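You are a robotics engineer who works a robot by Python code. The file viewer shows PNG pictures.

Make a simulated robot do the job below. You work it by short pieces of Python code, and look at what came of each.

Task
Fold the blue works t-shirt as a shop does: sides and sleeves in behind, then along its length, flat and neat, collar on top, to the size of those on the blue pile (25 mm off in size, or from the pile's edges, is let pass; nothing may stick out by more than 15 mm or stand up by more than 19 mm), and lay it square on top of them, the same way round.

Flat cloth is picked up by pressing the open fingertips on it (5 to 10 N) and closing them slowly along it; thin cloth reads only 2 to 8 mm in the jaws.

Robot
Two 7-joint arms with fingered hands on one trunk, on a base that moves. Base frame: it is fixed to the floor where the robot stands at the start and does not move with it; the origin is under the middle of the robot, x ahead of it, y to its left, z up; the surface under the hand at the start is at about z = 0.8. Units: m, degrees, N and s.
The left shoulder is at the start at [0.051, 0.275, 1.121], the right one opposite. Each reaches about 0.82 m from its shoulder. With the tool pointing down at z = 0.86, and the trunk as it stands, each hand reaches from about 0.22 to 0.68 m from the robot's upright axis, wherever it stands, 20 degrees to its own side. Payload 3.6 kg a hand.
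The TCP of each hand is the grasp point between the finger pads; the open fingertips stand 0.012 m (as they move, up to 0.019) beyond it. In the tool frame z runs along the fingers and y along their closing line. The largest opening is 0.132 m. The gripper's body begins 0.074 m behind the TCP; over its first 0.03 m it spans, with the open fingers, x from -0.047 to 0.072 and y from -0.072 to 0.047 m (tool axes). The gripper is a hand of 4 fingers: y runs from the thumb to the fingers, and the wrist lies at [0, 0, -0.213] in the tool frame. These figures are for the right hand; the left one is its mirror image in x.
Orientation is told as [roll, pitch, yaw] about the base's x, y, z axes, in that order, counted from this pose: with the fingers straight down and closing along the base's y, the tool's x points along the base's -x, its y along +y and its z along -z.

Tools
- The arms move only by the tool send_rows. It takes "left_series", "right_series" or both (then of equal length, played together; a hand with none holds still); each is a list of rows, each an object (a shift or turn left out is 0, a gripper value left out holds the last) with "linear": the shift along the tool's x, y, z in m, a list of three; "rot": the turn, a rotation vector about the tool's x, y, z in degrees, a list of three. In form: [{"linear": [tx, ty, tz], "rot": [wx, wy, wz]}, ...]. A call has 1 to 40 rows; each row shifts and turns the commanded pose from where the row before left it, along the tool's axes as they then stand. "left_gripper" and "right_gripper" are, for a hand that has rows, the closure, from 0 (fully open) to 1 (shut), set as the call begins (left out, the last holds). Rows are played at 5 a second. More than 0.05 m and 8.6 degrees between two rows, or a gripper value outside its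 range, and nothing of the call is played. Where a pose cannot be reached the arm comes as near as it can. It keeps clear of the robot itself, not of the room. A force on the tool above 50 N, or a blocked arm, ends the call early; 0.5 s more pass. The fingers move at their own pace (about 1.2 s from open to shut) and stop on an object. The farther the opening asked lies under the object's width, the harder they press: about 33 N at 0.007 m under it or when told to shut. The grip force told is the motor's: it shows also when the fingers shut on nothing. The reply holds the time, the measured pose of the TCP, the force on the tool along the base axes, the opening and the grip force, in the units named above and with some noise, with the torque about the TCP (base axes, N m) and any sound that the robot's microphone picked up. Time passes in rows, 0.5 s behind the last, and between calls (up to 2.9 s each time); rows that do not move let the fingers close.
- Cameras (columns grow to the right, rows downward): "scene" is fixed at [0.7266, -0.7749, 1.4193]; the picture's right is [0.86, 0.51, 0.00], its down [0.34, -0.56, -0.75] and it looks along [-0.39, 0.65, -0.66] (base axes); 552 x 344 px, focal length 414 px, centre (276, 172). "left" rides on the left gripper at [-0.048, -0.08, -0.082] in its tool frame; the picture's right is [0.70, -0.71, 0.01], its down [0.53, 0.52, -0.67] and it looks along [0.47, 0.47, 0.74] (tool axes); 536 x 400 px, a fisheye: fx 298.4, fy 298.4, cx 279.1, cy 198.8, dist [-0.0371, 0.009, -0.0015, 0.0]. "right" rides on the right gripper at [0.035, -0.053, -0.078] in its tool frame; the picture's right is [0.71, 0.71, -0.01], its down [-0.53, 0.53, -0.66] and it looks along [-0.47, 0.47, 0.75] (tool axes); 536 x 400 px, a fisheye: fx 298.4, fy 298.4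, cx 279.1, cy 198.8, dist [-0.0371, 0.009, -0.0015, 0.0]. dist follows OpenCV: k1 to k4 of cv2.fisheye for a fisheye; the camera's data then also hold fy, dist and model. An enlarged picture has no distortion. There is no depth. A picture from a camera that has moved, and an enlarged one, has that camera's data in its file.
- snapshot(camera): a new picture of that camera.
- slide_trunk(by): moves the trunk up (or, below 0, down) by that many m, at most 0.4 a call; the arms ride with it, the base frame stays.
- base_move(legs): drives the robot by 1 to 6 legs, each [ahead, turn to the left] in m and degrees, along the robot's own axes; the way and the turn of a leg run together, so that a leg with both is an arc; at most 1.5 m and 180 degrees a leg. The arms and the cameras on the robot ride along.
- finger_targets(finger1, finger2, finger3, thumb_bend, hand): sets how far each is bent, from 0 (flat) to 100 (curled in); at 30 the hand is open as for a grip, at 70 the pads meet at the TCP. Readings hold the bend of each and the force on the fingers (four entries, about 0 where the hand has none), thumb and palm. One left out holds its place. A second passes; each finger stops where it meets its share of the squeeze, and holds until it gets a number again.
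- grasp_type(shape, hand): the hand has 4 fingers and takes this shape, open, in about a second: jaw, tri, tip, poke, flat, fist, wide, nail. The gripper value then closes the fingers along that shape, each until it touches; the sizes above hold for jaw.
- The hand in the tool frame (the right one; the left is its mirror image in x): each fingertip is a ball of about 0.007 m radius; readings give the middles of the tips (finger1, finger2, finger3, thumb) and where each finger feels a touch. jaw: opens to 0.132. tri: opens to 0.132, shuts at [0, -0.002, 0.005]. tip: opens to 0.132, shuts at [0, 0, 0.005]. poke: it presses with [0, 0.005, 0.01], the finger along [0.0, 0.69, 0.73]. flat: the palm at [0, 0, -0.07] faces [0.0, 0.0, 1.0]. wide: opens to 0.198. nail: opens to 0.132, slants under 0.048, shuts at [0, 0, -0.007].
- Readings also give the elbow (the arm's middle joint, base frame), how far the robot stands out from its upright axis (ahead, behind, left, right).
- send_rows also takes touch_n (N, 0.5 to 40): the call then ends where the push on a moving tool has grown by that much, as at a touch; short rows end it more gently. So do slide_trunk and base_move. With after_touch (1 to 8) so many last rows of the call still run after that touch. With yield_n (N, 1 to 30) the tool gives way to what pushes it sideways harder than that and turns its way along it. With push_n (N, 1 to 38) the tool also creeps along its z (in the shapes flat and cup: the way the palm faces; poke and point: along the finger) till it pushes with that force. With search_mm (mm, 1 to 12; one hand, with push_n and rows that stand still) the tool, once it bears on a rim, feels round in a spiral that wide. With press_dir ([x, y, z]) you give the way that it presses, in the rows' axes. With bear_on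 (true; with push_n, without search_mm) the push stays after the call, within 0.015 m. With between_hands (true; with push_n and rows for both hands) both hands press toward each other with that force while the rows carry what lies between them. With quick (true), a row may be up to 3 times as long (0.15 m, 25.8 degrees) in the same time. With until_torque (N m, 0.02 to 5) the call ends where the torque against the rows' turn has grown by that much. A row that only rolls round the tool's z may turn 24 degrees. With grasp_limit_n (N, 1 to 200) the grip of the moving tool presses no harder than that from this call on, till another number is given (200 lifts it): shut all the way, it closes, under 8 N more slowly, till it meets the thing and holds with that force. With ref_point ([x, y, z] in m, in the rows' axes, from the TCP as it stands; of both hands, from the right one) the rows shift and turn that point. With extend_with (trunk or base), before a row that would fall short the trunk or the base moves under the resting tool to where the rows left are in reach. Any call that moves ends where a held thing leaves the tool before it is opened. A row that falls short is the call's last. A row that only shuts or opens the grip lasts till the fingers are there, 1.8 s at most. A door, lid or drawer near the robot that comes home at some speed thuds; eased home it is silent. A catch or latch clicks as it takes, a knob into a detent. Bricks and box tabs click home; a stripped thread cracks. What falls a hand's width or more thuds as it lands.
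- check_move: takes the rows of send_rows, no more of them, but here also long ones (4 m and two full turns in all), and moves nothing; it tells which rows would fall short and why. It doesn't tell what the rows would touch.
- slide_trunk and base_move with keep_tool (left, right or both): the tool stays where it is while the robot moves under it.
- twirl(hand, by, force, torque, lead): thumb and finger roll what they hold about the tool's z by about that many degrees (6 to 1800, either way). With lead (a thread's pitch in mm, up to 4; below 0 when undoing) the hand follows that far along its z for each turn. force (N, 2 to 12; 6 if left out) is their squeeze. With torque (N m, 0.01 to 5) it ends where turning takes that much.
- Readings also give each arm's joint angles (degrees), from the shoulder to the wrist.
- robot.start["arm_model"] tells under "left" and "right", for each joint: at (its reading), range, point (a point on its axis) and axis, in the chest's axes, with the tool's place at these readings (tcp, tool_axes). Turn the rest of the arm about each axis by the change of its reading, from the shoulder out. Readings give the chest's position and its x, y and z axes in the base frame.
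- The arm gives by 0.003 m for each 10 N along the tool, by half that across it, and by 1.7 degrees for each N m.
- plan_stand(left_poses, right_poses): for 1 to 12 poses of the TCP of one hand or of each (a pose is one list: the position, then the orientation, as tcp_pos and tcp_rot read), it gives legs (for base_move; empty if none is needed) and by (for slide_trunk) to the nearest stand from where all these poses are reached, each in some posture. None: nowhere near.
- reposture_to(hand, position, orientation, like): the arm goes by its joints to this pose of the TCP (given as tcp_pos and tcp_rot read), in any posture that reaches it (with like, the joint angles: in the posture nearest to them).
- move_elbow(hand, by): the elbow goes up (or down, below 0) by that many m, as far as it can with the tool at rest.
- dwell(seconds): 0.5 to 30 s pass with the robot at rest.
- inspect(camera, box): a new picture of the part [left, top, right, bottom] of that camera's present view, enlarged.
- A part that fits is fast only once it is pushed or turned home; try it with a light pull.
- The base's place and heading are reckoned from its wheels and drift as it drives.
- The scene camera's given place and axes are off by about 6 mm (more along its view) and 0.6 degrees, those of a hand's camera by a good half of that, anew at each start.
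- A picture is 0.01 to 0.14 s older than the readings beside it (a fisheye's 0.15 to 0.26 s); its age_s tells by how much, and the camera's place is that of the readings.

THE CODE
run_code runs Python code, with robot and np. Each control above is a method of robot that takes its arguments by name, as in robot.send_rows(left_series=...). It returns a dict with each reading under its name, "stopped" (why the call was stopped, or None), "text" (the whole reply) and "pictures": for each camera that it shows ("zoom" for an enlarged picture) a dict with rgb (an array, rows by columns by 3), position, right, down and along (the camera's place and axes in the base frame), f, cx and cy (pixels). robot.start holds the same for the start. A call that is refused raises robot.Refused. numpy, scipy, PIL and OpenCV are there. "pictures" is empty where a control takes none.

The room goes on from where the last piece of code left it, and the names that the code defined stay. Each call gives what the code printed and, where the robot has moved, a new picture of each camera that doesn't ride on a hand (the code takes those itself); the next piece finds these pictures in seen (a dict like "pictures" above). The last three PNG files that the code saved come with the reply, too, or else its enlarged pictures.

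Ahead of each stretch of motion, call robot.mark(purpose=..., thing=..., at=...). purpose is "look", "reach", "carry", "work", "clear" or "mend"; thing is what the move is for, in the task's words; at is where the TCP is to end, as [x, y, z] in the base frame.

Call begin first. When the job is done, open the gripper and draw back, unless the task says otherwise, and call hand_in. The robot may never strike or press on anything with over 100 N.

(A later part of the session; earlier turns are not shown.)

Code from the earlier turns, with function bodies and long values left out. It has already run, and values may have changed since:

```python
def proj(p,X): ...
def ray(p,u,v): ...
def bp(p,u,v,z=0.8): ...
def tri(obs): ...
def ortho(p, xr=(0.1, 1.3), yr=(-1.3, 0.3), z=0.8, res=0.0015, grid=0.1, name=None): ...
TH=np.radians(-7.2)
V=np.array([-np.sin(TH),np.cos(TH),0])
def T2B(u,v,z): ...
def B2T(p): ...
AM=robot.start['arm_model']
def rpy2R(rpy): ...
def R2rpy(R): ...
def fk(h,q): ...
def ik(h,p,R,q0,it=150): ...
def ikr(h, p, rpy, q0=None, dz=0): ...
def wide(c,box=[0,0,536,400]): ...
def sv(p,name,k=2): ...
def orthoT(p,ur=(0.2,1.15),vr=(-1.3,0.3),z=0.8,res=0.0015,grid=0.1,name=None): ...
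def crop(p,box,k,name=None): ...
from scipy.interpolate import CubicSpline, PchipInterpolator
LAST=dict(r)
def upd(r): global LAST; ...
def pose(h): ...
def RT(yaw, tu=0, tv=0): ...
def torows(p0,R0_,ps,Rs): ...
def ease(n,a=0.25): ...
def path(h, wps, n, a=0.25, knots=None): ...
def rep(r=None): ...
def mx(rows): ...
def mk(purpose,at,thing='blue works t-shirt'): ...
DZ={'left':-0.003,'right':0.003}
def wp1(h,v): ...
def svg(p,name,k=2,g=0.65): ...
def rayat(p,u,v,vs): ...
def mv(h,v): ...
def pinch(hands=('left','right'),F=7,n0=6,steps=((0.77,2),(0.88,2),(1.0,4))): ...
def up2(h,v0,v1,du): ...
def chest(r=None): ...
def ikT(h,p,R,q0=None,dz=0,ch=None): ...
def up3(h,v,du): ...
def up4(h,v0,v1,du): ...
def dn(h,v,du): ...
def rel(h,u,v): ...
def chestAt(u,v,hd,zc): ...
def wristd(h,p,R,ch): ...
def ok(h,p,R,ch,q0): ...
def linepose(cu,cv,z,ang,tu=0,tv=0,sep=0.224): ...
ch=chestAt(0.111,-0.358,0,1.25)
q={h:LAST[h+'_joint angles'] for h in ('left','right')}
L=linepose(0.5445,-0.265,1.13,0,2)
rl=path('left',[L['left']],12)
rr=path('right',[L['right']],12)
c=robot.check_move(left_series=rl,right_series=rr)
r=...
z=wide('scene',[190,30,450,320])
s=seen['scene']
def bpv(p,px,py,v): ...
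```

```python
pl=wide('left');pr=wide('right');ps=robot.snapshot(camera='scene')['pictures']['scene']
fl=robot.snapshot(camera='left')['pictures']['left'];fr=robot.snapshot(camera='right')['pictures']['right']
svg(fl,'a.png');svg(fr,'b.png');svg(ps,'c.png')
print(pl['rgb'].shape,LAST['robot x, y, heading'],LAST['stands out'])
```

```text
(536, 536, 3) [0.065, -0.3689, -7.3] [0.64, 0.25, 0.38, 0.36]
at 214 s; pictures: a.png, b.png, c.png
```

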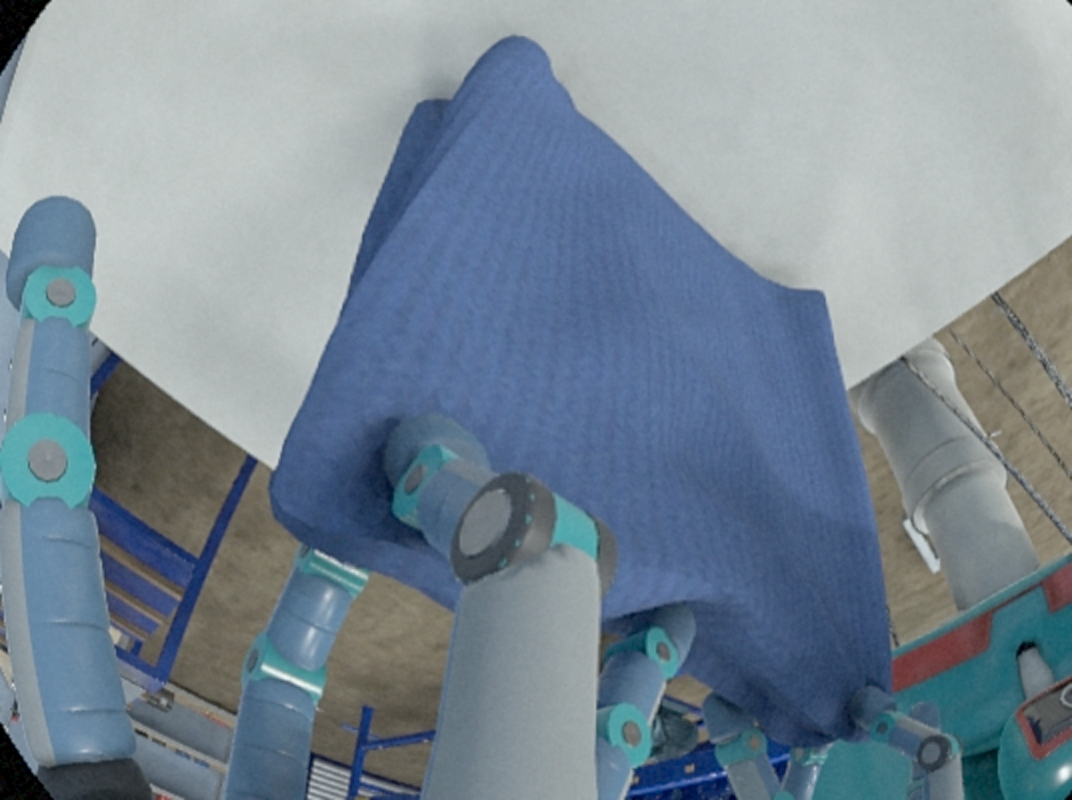

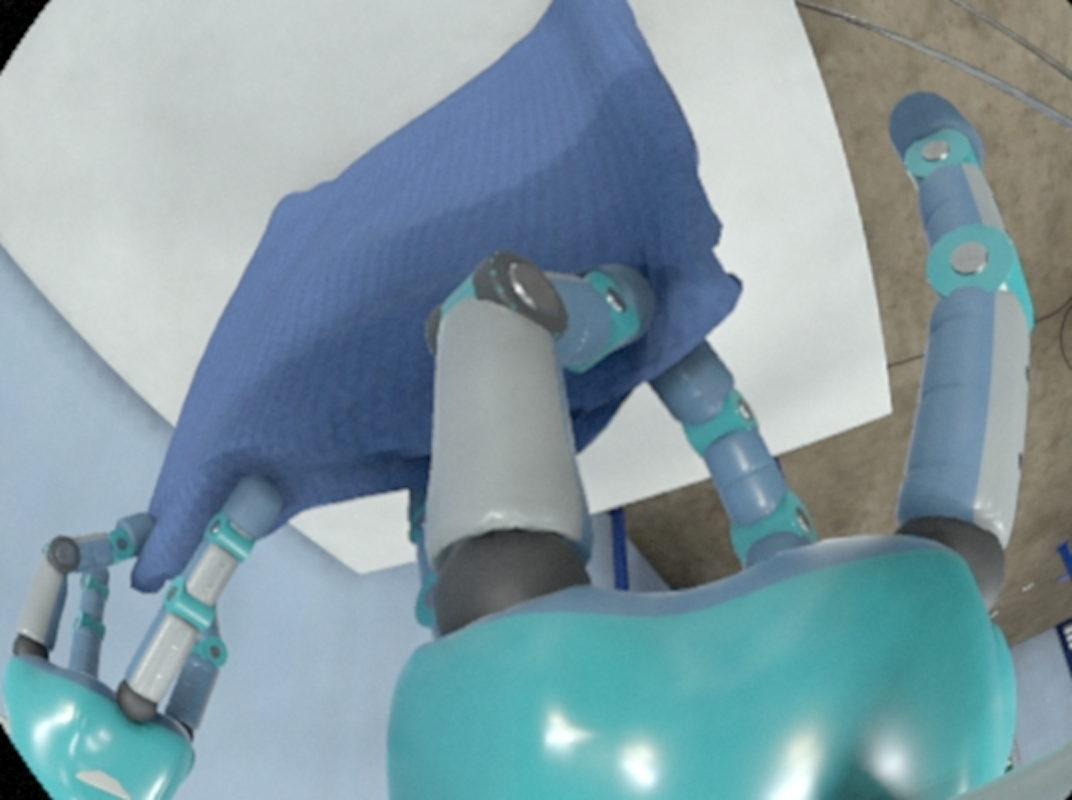

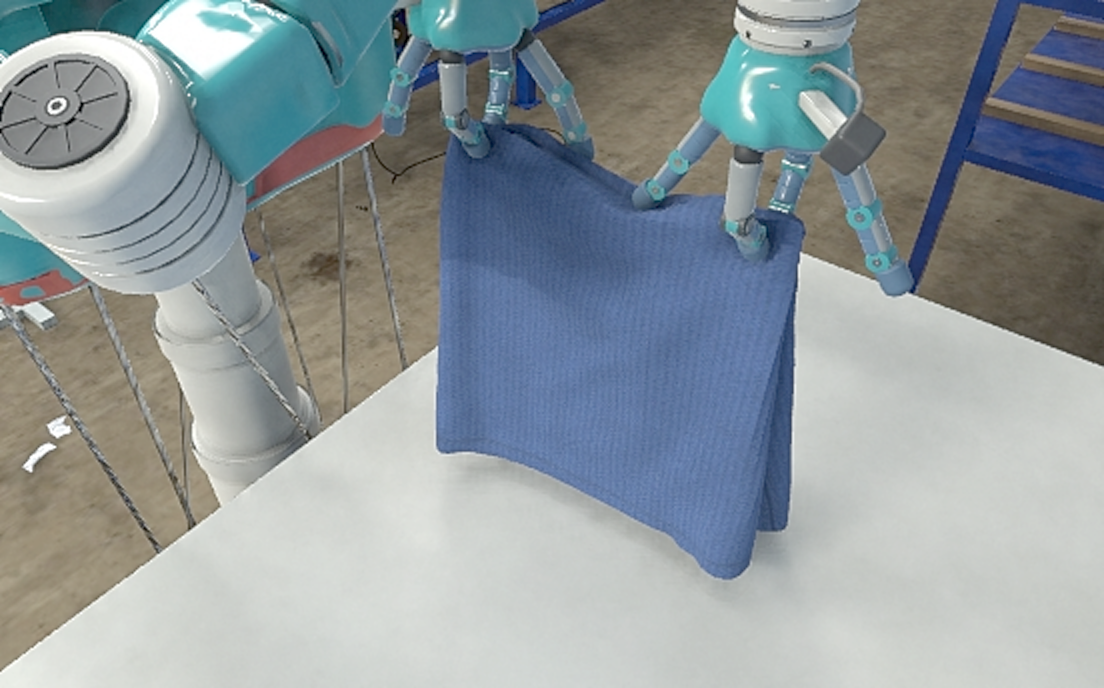

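```python
def plane(p,a,b,k=2):
    d1=ray(p,a[0]/k,a[1]/k);d2=ray(p,b[0]/k,b[1]/k);n=np.cross(d1,d2);n/=np.linalg.norm(n);return n,n@np.array(p['position'])
S={'S1':((5,310),(160,550)),'S2':((92,290),(190,525)),'S4':((197,280),(310,437)),'S5':((262,215),(312,400)),'S6':((340,163),(345,412)),'S7':((365,150),(405,367))}
Lw={'L1':((705,520),(895,655)),'L2':((738,505),(880,612)),'L3':((770,480),(925,612))}
Rw={'R1':((665,320),(895,352)),'R2':((715,260),(950,190)),'R3':((715,262),(912,310))}
b0=np.array([0.111,-0.358])
def atz(A,B,z):
    M=np.array([A[0],B[0],[0,0,1]]);x=np.linalg.solve(M,[A[1],B[1],z]);return (B2T(x)[:2]-b0).round(3)
for sn,s_ in S.items():
    A=plane(ps,*s_)
    for nm,(p,d) in {**{k:(pl,v) for k,v in Lw.items()},**{k:(pr,v) for k,v in Rw.items()}}.items():
        B=plane(p,*d);o=[atz(A,B,z) for z in (0.3,0.8,0.95)]
        if np.abs(o).max()<0.35: print(sn,nm,o,np.linalg.norm(o[1]).round(3))
for px in [(708,260),(730,222)]:
    print([ (bp(pr,px[0]/2,px[1]/2,z)) for z in (0.25,0.3,0.35)])
```

```text
S1 L2 [array([-0.168, -0.109]), array([-0.129, -0.142]), array([-0.118, -0.151])] 0.192
S1 L3 [array([ 0.142, -0.163]), array([ 0.014, -0.167]), array([-0.025, -0.168])] 0.168
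S2 L1 [array([-0.31 , -0.021]), array([-0.103, -0.074]), array([-0.042, -0.09 ])] 0.127
S2 L2 [array([-0.097, -0.091]), array([ 0.001, -0.108]), array([ 0.031, -0.113])] 0.108
S2 L3 [array([ 0.133, -0.166]), array([ 0.107, -0.142]), array([ 0.099, -0.135])] 0.178
S4 L1 [array([0.179, 0.095]), array([ 0.138, -0.016]), array([ 0.126, -0.05 ])] 0.139
S5 L1 [array([0.039, 0.062]), array([ 0.164, -0.01 ]), array([ 0.202, -0.032])] 0.164
S5 L2 [array([ 0.181, -0.019]), array([ 0.232, -0.049]), array([ 0.247, -0.057])] 0.237
S5 L3 [array([ 0.342, -0.111]), array([ 0.305, -0.09 ]), array([ 0.294, -0.084])] 0.318
S5 R2 [array([-0.114,  0.149]), array([-0.074,  0.126]), array([-0.062,  0.119])] 0.146
S6 L1 [array([0.013, 0.056]), array([ 0.195, -0.003]), array([ 0.25, -0.02])] 0.195
S6 L2 [array([ 0.119, -0.035]), array([ 0.245, -0.045]), array([ 0.283, -0.048])] 0.249
S6 L3 [array([ 0.239, -0.138]), array([ 0.299, -0.092]), array([ 0.317, -0.078])] 0.313
S6 R2 [array([-0.088,  0.142]), array([0.099, 0.079]), array([0.155, 0.06 ])] 0.127
S6 R3 [array([0.001, 0.066]), array([0.059, 0.114]), array([0.076, 0.128])] 0.128
S7 L1 [array([0.194, 0.099]), array([0.284, 0.019]), array([ 0.311, -0.006])] 0.285
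S7 L2 [array([0.306, 0.013]), array([ 0.336, -0.022]), array([ 0.346, -0.032])] 0.337
S7 R1 [array([0.278, 0.035]), array([0.2  , 0.083]), array([0.177, 0.097])] 0.217
S7 R2 [array([0.259, 0.049]), array([0.261, 0.036]), array([0.262, 0.032])] 0.263
[array([-0.03936693, -0.20585736,  0.25      ]), array([-0.01886596, -0.2153172 ,  0.3       ]), array([ 0.001635  , -0.22477704,  0.35      ])]
[array([-0.09506281, -0.24371699,  0.25      ]), array([-0.07172832, -0.25125072,  0.3       ]), array([-0.04839382, -0.25878445,  0.35      ])]
at 214 s; pictures: none, as the robot has not moved
```

```python
import itertools,time
qL=np.array([137,34,-99,101,-51,69,150.]);qR=np.array([116,40,-93,71,-65,86,-40.])
def okpose(v,z,ch,tuL,tvL,tuR,tvR):
    return ok('left',(0.588,v,z),RT(180,tuL,tvL),ch,qL),ok('right',(0.812,v,z),RT(197,tuR,tvR),ch,qR)
t0=time.time()
for u in (0.11,0.13):
  for vb in (-0.85,-0.90,-0.95):
    for hd in (10,20,30,40):
        ch=chestAt(u,vb,hd,1.25)
        print(u,vb,hd,[okpose(v,z,ch,10,tl,10,tr) for v,z,tl,tr in [(-1.06,1.19,-15,-10),(-0.9,1.05,-10,-5),(-0.73,0.885,-8,5)]])
print(time.time()-t0)
```

```text
0.11 -0.85 10 [((-26, 0.633), (24, 0.598)), ((22, 0.532), (-13, 0.621)), ((17, 0.497), (-101, 0.703))]
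0.11 -0.85 20 [((-80, 0.665), (26, 0.552)), ((15, 0.571), (38, 0.572)), ((31, 0.54), (-52, 0.655))]
0.11 -0.85 30 [((-96, 0.692), (24, 0.509)), ((-75, 0.606), (39, 0.523)), ((17, 0.58), (-4, 0.608))]
0.11 -0.85 40 [((-255, 0.715), (21, 0.473)), ((-133, 0.636), (39, 0.478)), ((-101, 0.618), (58, 0.561))]
0.11 -0.9 10 [((10, 0.6), (22, 0.608)), ((22, 0.506), (-32, 0.642)), ((21, 0.487), (-127, 0.73))]
0.11 -0.9 20 [((-36, 0.633), (25, 0.561)), ((25, 0.547), (36, 0.592)), ((34, 0.53), (-79, 0.683))]
0.11 -0.9 30 [((-79, 0.663), (24, 0.516)), ((9, 0.585), (38, 0.543)), ((24, 0.573), (-33, 0.636))]
0.11 -0.9 40 [((-216, 0.689), (21, 0.477)), ((-182, 0.618), (38, 0.497)), ((-45, 0.612), (56, 0.589))]
0.11 -0.95 10 [((26, 0.569), (-11, 0.622)), ((22, 0.484), (-53, 0.665)), ((27, 0.481), (-155, 0.76))]
0.11 -0.95 20 [((1, 0.605), (25, 0.574)), ((31, 0.528), (-9, 0.616)), ((40, 0.526), (-111, 0.714))]
0.11 -0.95 30 [((-50, 0.637), (24, 0.528)), ((19, 0.567), (36, 0.567)), ((30, 0.569), (-63, 0.666))]
0.11 -0.95 40 [((-138, 0.665), (21, 0.486)), ((-51, 0.604), (38, 0.519)), ((-8, 0.611), (-15, 0.619))]
0.13 -0.85 10 [((-15, 0.619), (26, 0.579)), ((21, 0.516), (35, 0.602)), ((13, 0.479), (-82, 0.686))]
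0.13 -0.85 20 [((-68, 0.65), (26, 0.533)), ((18, 0.554), (38, 0.553)), ((25, 0.522), (-36, 0.639))]
0.13 -0.85 30 [((-165, 0.677), (24, 0.49)), ((3, 0.588), (39, 0.505)), ((21, 0.562), (48, 0.592))]
0.13 -0.85 40 [((-253, 0.699), (20, 0.454)), ((-111, 0.618), (39, 0.459)), ((1, 0.599), (57, 0.545))]
0.13 -0.9 10 [((17, 0.585), (25, 0.589)), ((22, 0.489), (-15, 0.624)), ((18, 0.468), (-112, 0.714))]
0.13 -0.9 20 [((-15, 0.618), (26, 0.542)), ((27, 0.529), (37, 0.575)), ((29, 0.512), (-57, 0.668))]
0.13 -0.9 30 [((-94, 0.647), (24, 0.497)), ((14, 0.566), (38, 0.525)), ((28, 0.554), (-16, 0.62))]
0.13 -0.9 40 [((-215, 0.672), (20, 0.458)), ((-55, 0.599), (38, 0.478)), ((9, 0.593), (57, 0.573))]
0.13 -0.95 10 [((26, 0.553), (22, 0.603)), ((21, 0.466), (-37, 0.648)), ((24, 0.462), (-141, 0.745))]
0.13 -0.95 20 [((13, 0.589), (25, 0.556)), ((28, 0.509), (34, 0.599)), ((35, 0.507), (-97, 0.699))]
0.13 -0.95 30 [((-33, 0.62), (24, 0.51)), ((22, 0.548), (37, 0.55)), ((34, 0.551), (-48, 0.652))]
0.13 -0.95 40 [((-154, 0.648), (21, 0.468)), ((7, 0.584), (38, 0.502)), ((15, 0.592), (39, 0.604))]
1.9473457336425781
at 214 s; pictures: none, as the robot has not moved
```

```python
def linepath(keys,n,a=0.25,knots=None):
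    # keys: list of (cu,cv,z,ang,tu,tv[,sep]); first = present. Both hands keep their separation.
    K=np.array([list(k)+[0.223]*(7-len(k)) for k in keys],float)
    d=np.linspace(0,1,len(K)) if knots is None else np.array(knots,float)
    s=np.clip(ease(n,a),0,1);X=PchipInterpolator(d,K)(s)
    out={}
    for h in ('left','right'):
        Ls=[linepose(*x)[h] for x in X];p0,R0_=pose(h)
        out[h]=torows(p0,R0_,[T2B(*l[0]) for l in Ls],[l[1] for l in Ls])
    return out['left'],out['right']
rl,rr=linepath([(0.5448,-0.2647,1.131,0,2,0),(0.547,-0.285,1.185,22,8,0),(0.55,-0.325,1.215,55,10,0),(0.55,-0.358,1.22,90,10,0)],26)
c=robot.check_move(left_series=rl,right_series=rr);print(c['text'][:600],mx(rl),mx(rr))
if c['text'].startswith('every'):
    mk('carry',(0.55,-0.246,1.22))
    r=upd(robot.send_rows(left_series=rl,right_series=rr));rep(r)
    svg(wide('left'),'b.png');svg(wide('right'),'c.png')
```

```text
every row is in reach
left fingertips at the last pose, as now bent (base frame): [[0.525, -0.231, 1.215], [0.503, -0.312, 1.214], [0.504, -0.395, 1.216], [0.52, -0.314, 1.217]]
right fingertips at the last pose, as now bent (base frame): [[0.497, -0.61, 1.223], [0.475, -0.537, 1.221], [0.472, -0.461, 1.215], [0.494, -0.534, 1.223]] (np.float64(0.01), np.float64(5.4)) (np.float64(0.017), np.float64(5.4))
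t 220.5 stopped None
left [ 0.5493 -0.2459  1.2166] rot [-10.3, -0.1, 82.9] F [-1.3 -0.4 -0.8] open 0.0175 grip 32.8 q [104.  49. -71. 103. -78.  94.  77.]
right [ 0.5514 -0.4687  1.2207] rot [-9.4, 2.5, 99.8] F [ 0.4  0.3 -0.7] open 0.0179 grip 33.3 q [ 99.  46. -63. 101. -81. 100.  60.]
at 221 s; pictures: scene, b.png, c.png
```

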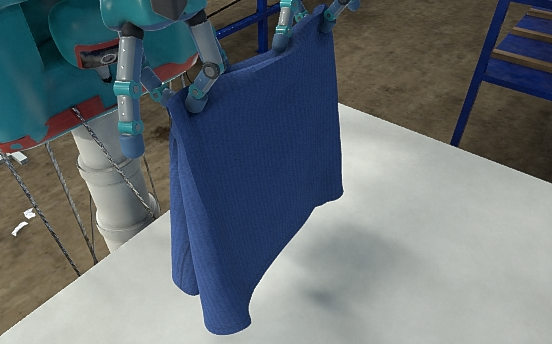

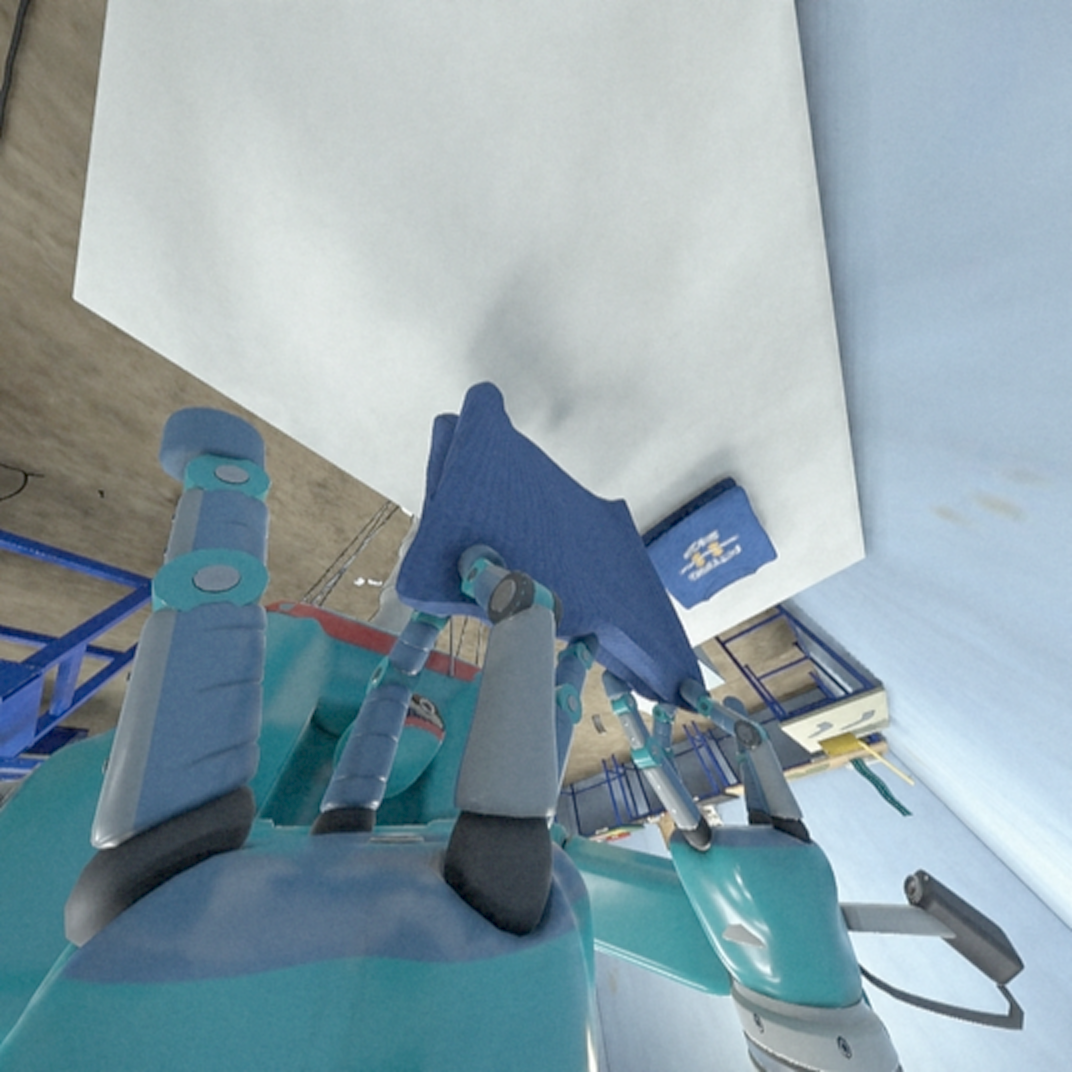

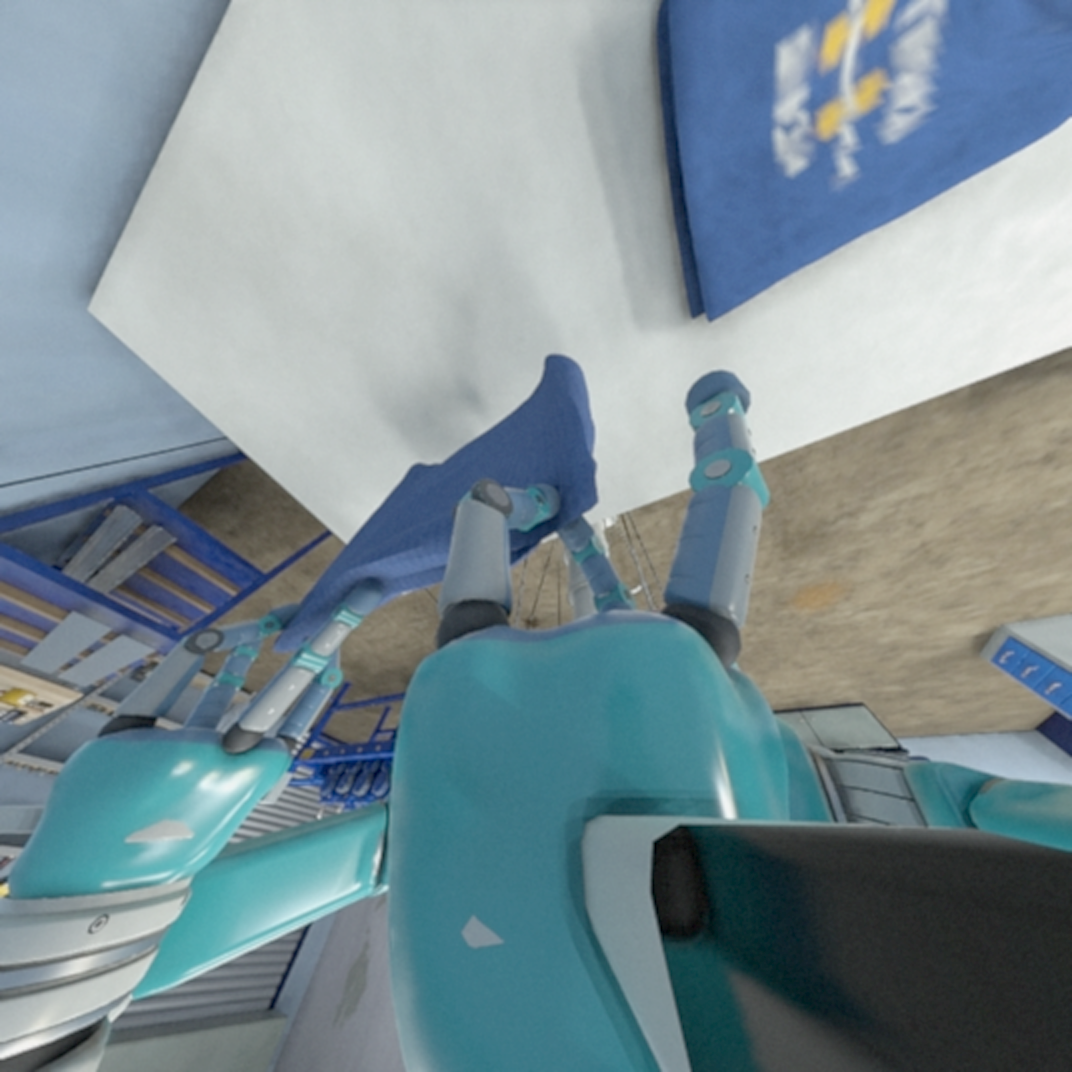

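```python
pl=wide('left');pr=wide('right')
svg(wide('scene',[130,60,400,344]),'a.png',g=0.55)
for z in (0,0.4,0.8): print(z,[B2T(bp(pr,x/2,y/2,z)).round(2) for x,y in [(985,650),(1000,625),(1070,615)]])
print([B2T(bp(pl,x/2,y/2,0.8)).round(2) for x,y in [(700,650),(722,680),(695,690),(865,557),(75,298)]])
svg(wide('left',[380,150,536,330]),'b.png')
orthoT(pr,ur=(0.45,0.95),vr=(-1.15,-0.6),z=0.85,res=0.0008,grid=0.05,name='c.png');
```

```text
0 [array([-2.43, -2.57,  0.  ]), array([-2.11, -2.56,  0.  ]), array([-2.13, -2.87,  0.  ])]
0.4 [array([-1.52, -1.95,  0.4 ]), array([-1.29, -1.94,  0.4 ]), array([-1.3 , -2.16,  0.4 ])]
0.8 [array([-0.6 , -1.33,  0.8 ]), array([-0.48, -1.32,  0.8 ]), array([-0.48, -1.45,  0.8 ])]
[array([ 0.46, -1.44,  0.8 ]), array([ 0.41, -1.83,  0.8 ]), array([ 0.27, -1.8 ,  0.8 ]), array([ 1.07, -1.39,  0.8 ]), array([0.29, 0.23, 0.8 ])]
at 221 s; pictures: a.png, b.png, c.png
```

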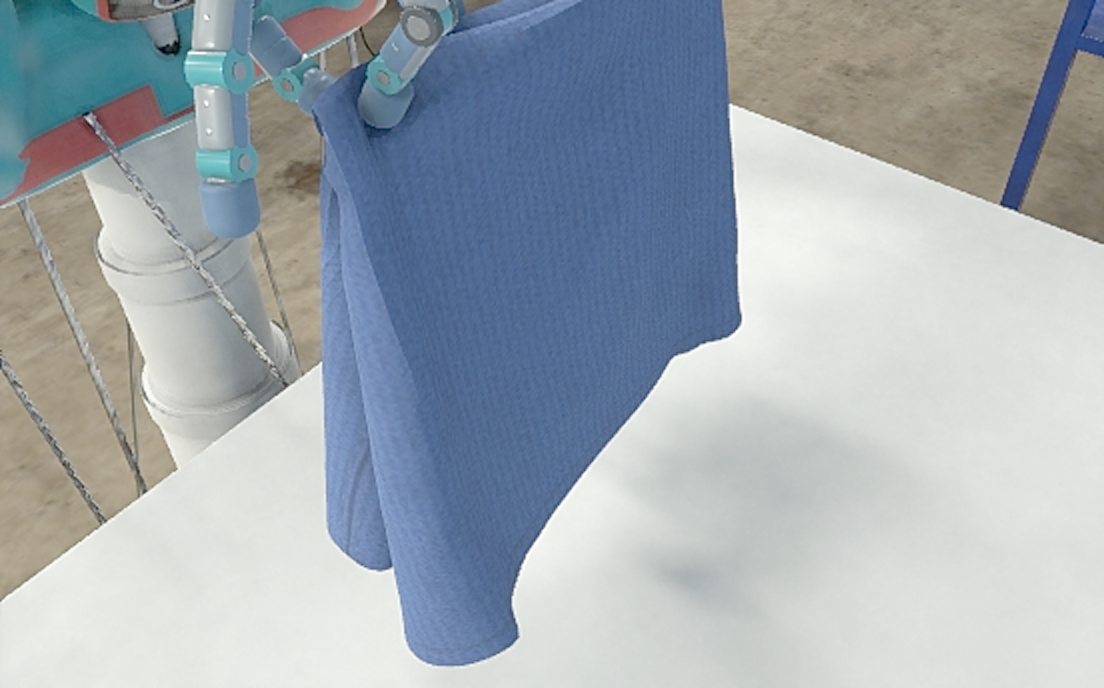

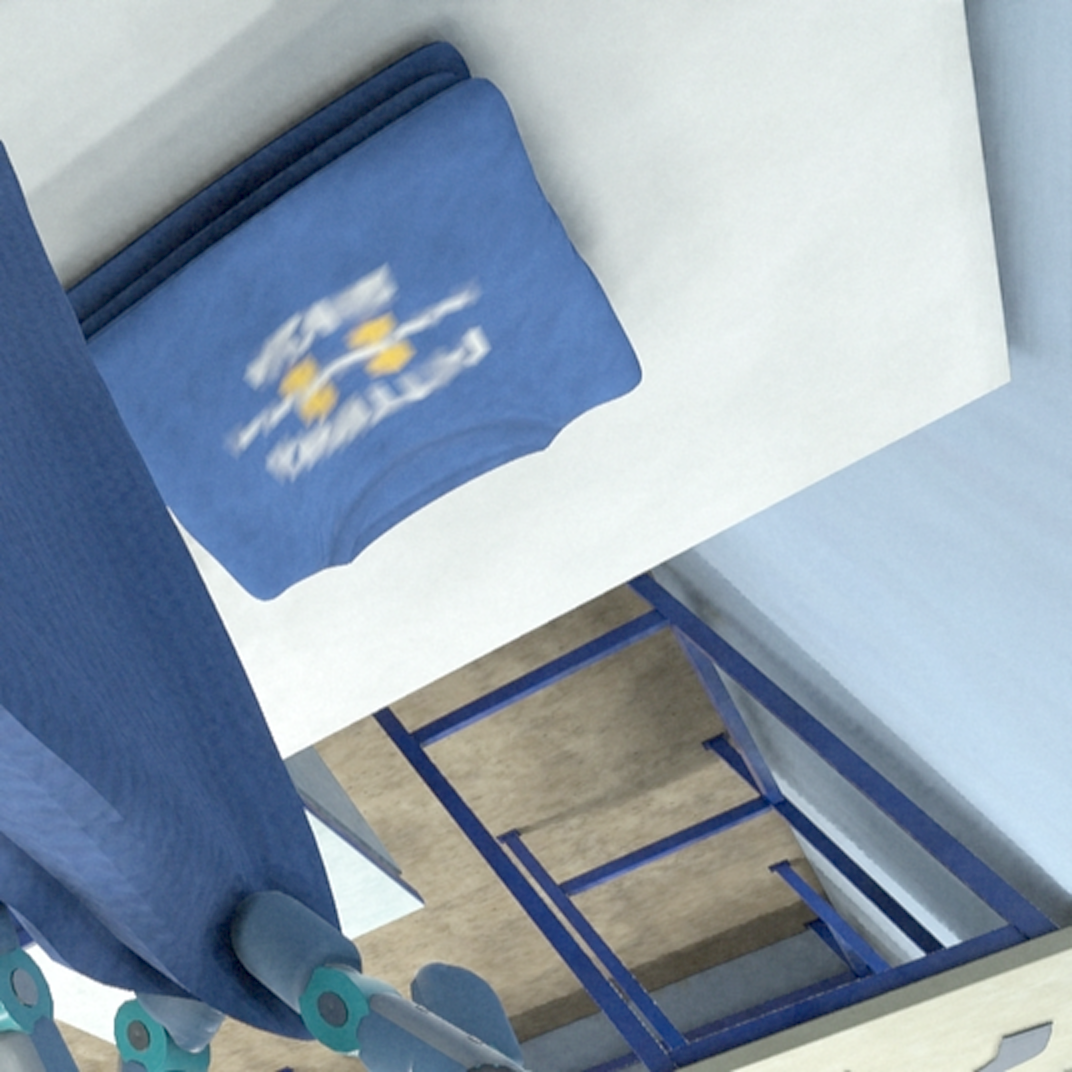

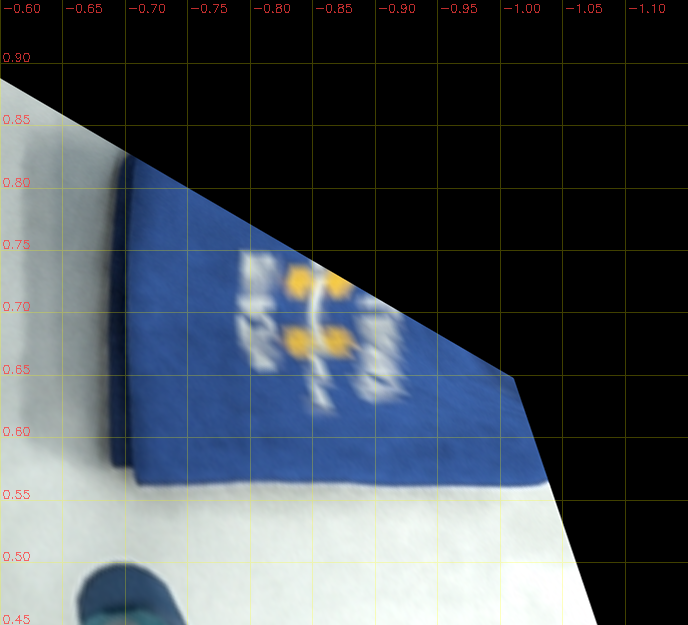

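```python
mk('carry',(0.22,-1.33,1.22))
r=upd(robot.base_move(legs=[[0,-90.5],[0.53,0]]));rep(r)
def bpose(r=None):
    r=r or LAST;x,y,h=r['robot x, y, heading'];p=B2T(np.array([x,y,0]));return p[0].round(4),p[1].round(4),round(h-np.degrees(TH),1)
print(bpose(),r['text'][:200])
pl=wide('left');pr=wide('right');svg(pl,'a.png');svg(pr,'b.png')
```

```text
Traceback (most recent call last):
  File "code76", line 3, in <module>
    r=upd(robot.base_move(legs=[[0,-90.5],[0.53,0]]));rep(r)
          ~~~~~~~~~~~~~~~^^^^^^^^^^^^^^^^^^^^^^^^^^^
Refused: the controller broke the call off; the robot may have moved
at 229 s; pictures: scene
```

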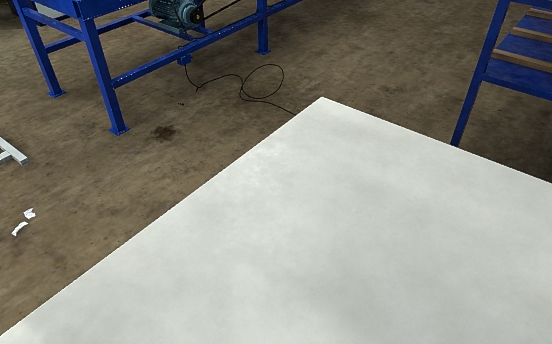

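```python
def bpose(r=None):
    r=r or LAST;x,y,h=r['robot x, y, heading'];p=B2T(np.array([x,y,0]));return p[0].round(4),p[1].round(4),round(h-np.degrees(TH),1)
r=robot.snapshot(camera='left');print(r.keys());print(r['text'][:1500])
pl=wide('left');pr=wide('right');svg(pl,'a.png');svg(pr,'b.png')
print(B2T(np.array(pl['position'])),B2T(np.array(pr['position'])))
```

```text
dict_keys(['stopped', 'text', 'taken', 'pictures'])
taken
[ 0.29240689 -1.39868071  1.3129    ] [ 0.01248149 -1.37699366  1.3289    ]
at 231 s; pictures: a.png, b.png
```

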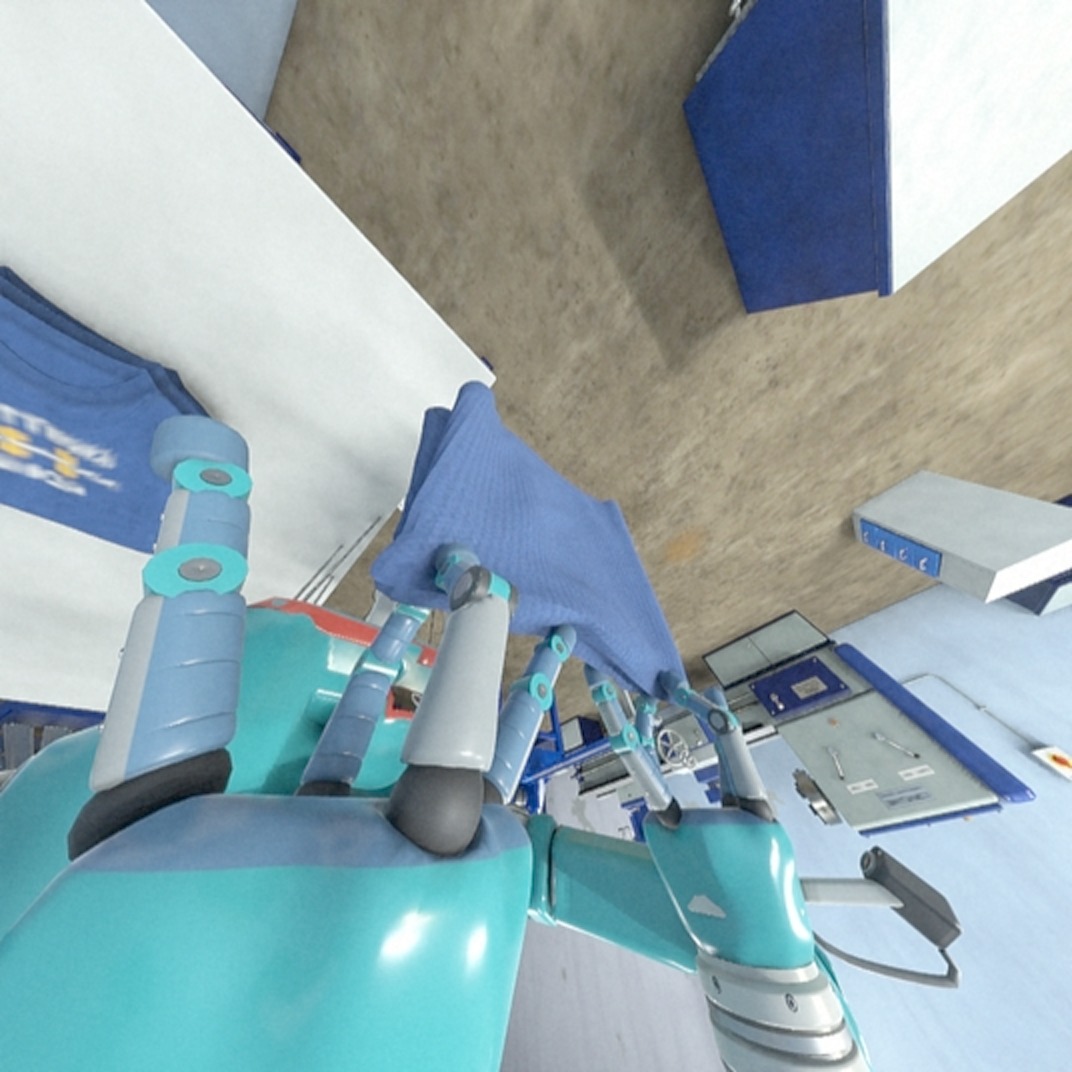

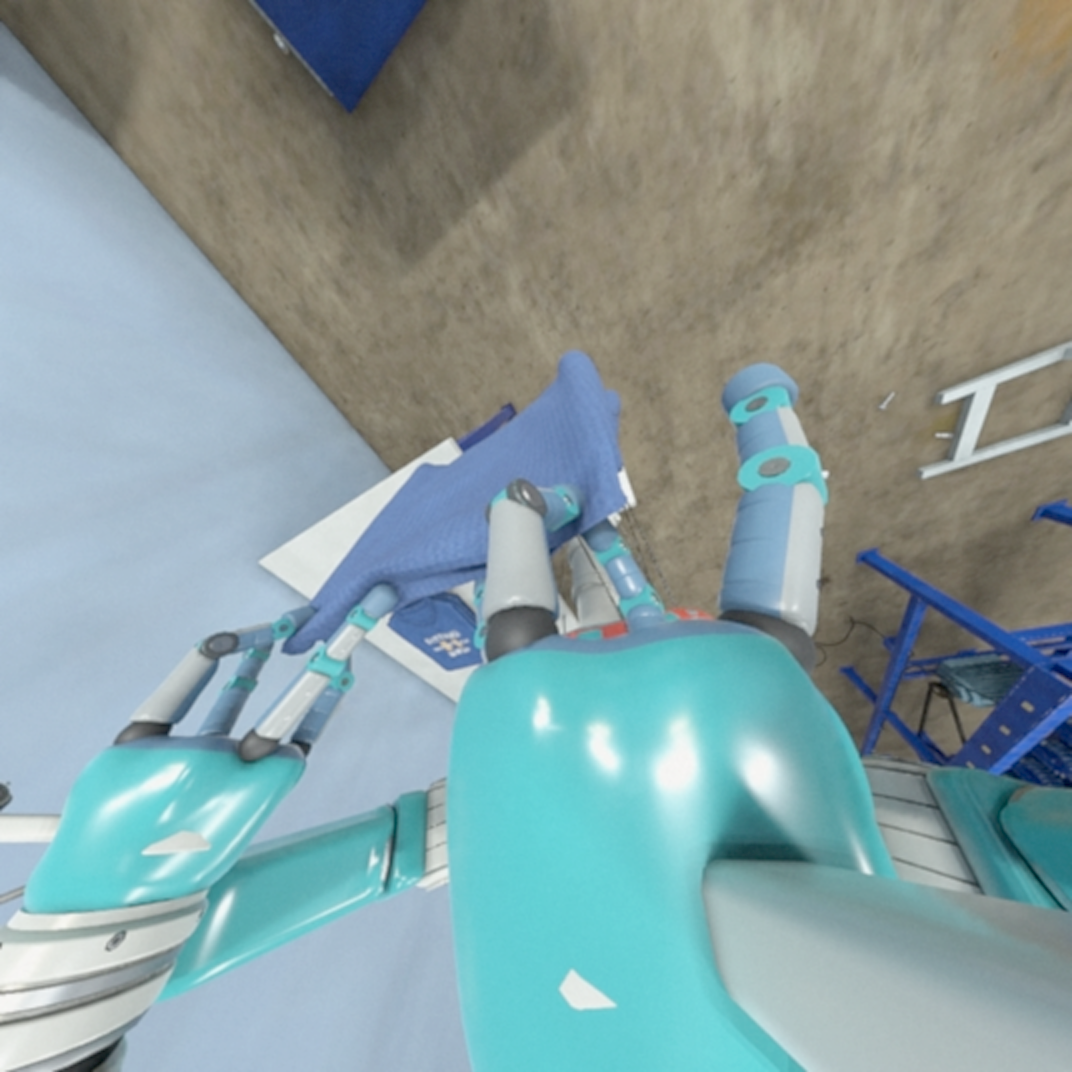

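```python
r=upd(robot.dwell(seconds=0.5));rep(r);print(bpose(),r['stands out'],chest()[0]);print(r['text'][-600:])
pl=wide('left');pr=wide('right')
print('table corner',B2T(bp(pl,495/2,380/2,0.8)).round(3),B2T(bp(pr,452/2,438/2,0.8)).round(3),'edge',B2T(bp(pl,330/2,597/2,0.8)).round(3),B2T(bp(pl,400/2,505/2,0.8)).round(3))
svg(wide('left',[40,60,260,330]),'a.png')
orthoT(pl,ur=(0.1,1.1),vr=(-1.5,-0.55),z=0.80,res=0.001,grid=0.05,name='b.png');
```

```text
t 231.7 stopped None
left [ 0.2545 -1.3183  1.2165] rot [-10.2, 0.4, -8.0] F [ 0.1  1.4 -0.6] open 0.0167 grip 32.9 q [104.  49. -70. 103. -78.  93.  78.]
right [ 0.0328 -1.3171  1.2206] rot [-9.3, 2.8, 8.8] F [ 0.2 -0.5 -0.7] open 0.0175 grip 33.1 q [ 99.  46. -63. 101. -81. 100.  60.]
(np.float64(0.154), np.float64(-0.8756), np.float64(-91.2)) [0.51, 0.26, 0.44, 0.44] [ 0.0394 -0.8949  1.2488]
3.1
right_shape: tip
right_bend: [28.0, 71.0, 27.0, 66.0]
right_finger forces: [0.0, 0.1, 0.0, 0.0, 0.1, 0.0]
right_fingertips: [[0.0756, -0.0002, 0.0039], [-0.0004, 0.0071, 0.0012], [-0.0753, -0.0008, 0.0046], [0.0002, -0.009, 0.0027]]
right_joint angles: [98.9, 46.0, -62.7, 101.0, -81.2, 99.9, 60.1]
right_elbow: [-0.3831, -1.1571, 1.363]
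trunk travel left (down, up): [-0.526, 0.15]
robot x, y, heading: [0.043, -0.888, -98.4]
stands out: [0.51, 0.26, 0.44, 0.44]
chest position: [0.0394, -0.8949, 1.2488]
chest axes: [[-0.1431, -0.9897, -0.0075], [0.9897, -0.1431, 0.0], [-0.0011, -0.0074, 1.0]]
table corner [ 0.278 -1.375  0.8  ] [ 0.259 -1.378  0.8  ] edge [ 0.281 -0.696  0.8  ] [ 0.279 -1.056  0.8  ]
at 232 s; pictures: scene, a.png, b.png
```

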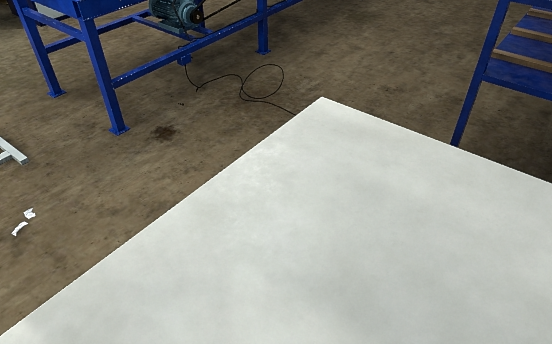

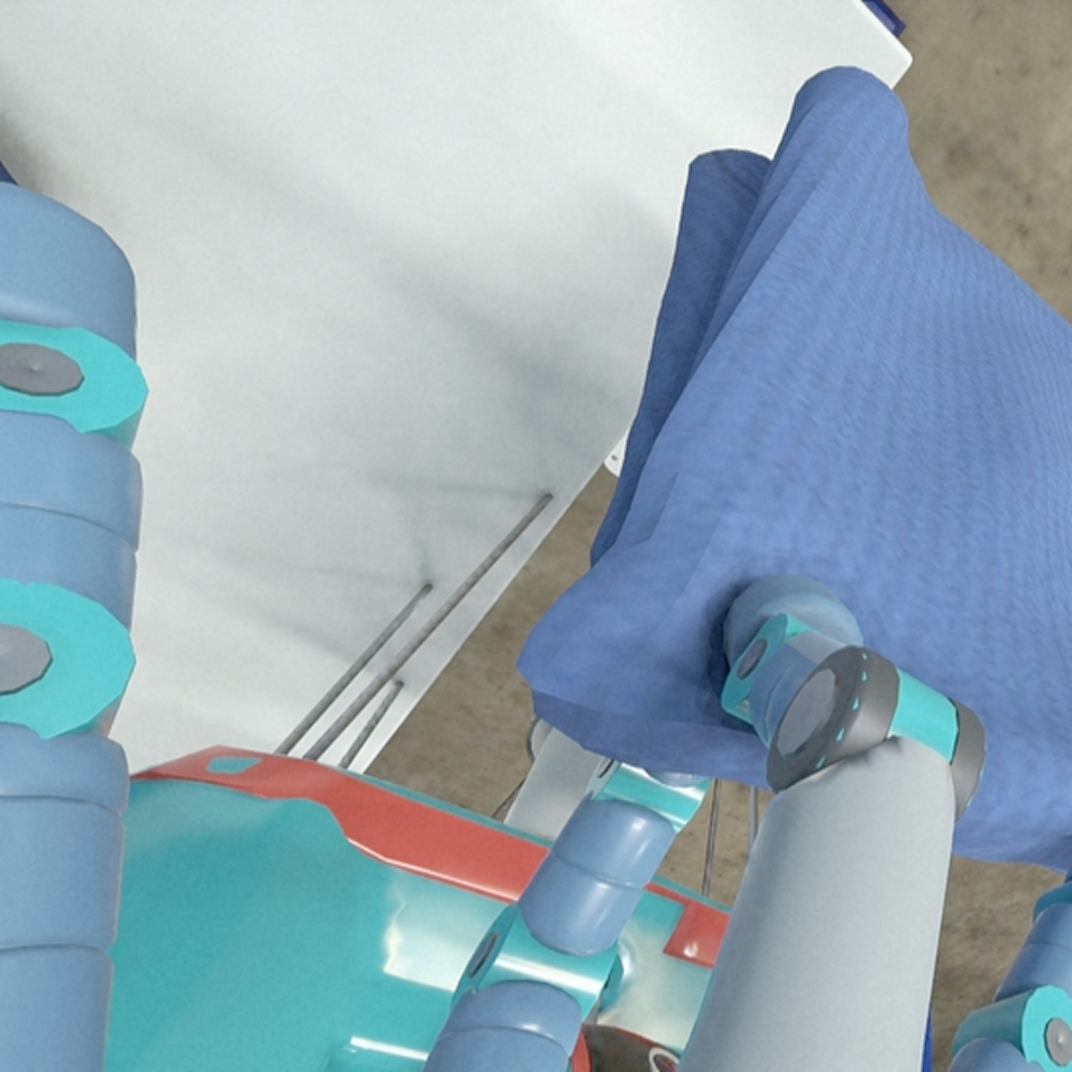

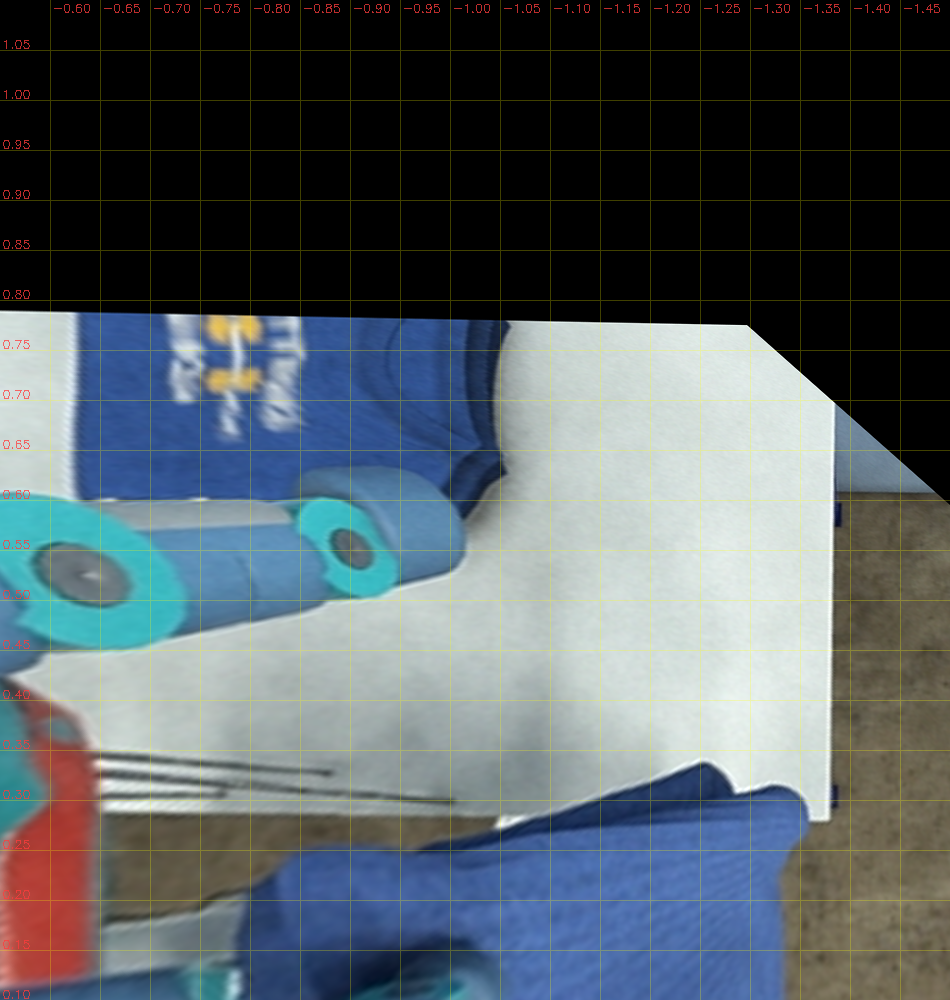

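```python
mk('carry',(0.57,-0.70,1.22))
try:
    r=upd(robot.base_move(legs=[[0,99]]))
except robot.Refused as e:
    print('refused',e);r=upd(robot.dwell(seconds=0.5))
rep(r);print(bpose())
pl=wide('left');pr=wide('right');svg(pl,'a.png');svg(pr,'b.png')
```

```text
t 237.0 stopped None
left [ 0.5786 -0.7831  1.2154] rot [-10.3, 0.3, 91.1] F [-0.9  0.8 -0.2] open 0.0167 grip 32.4 q [104.  49. -70. 103. -78.  94.  78.]
right [ 0.6117 -1.0031  1.219 ] rot [-9.2, 2.8, 107.3] F [ 0.7  1.4 -0.8] open 0.0171 grip 32.8 q [ 99.  46. -63. 101. -81. 100.  60.]
(np.float64(0.1593), np.float64(-0.9589), np.float64(7.7))
at 238 s; pictures: scene, a.png, b.png
```

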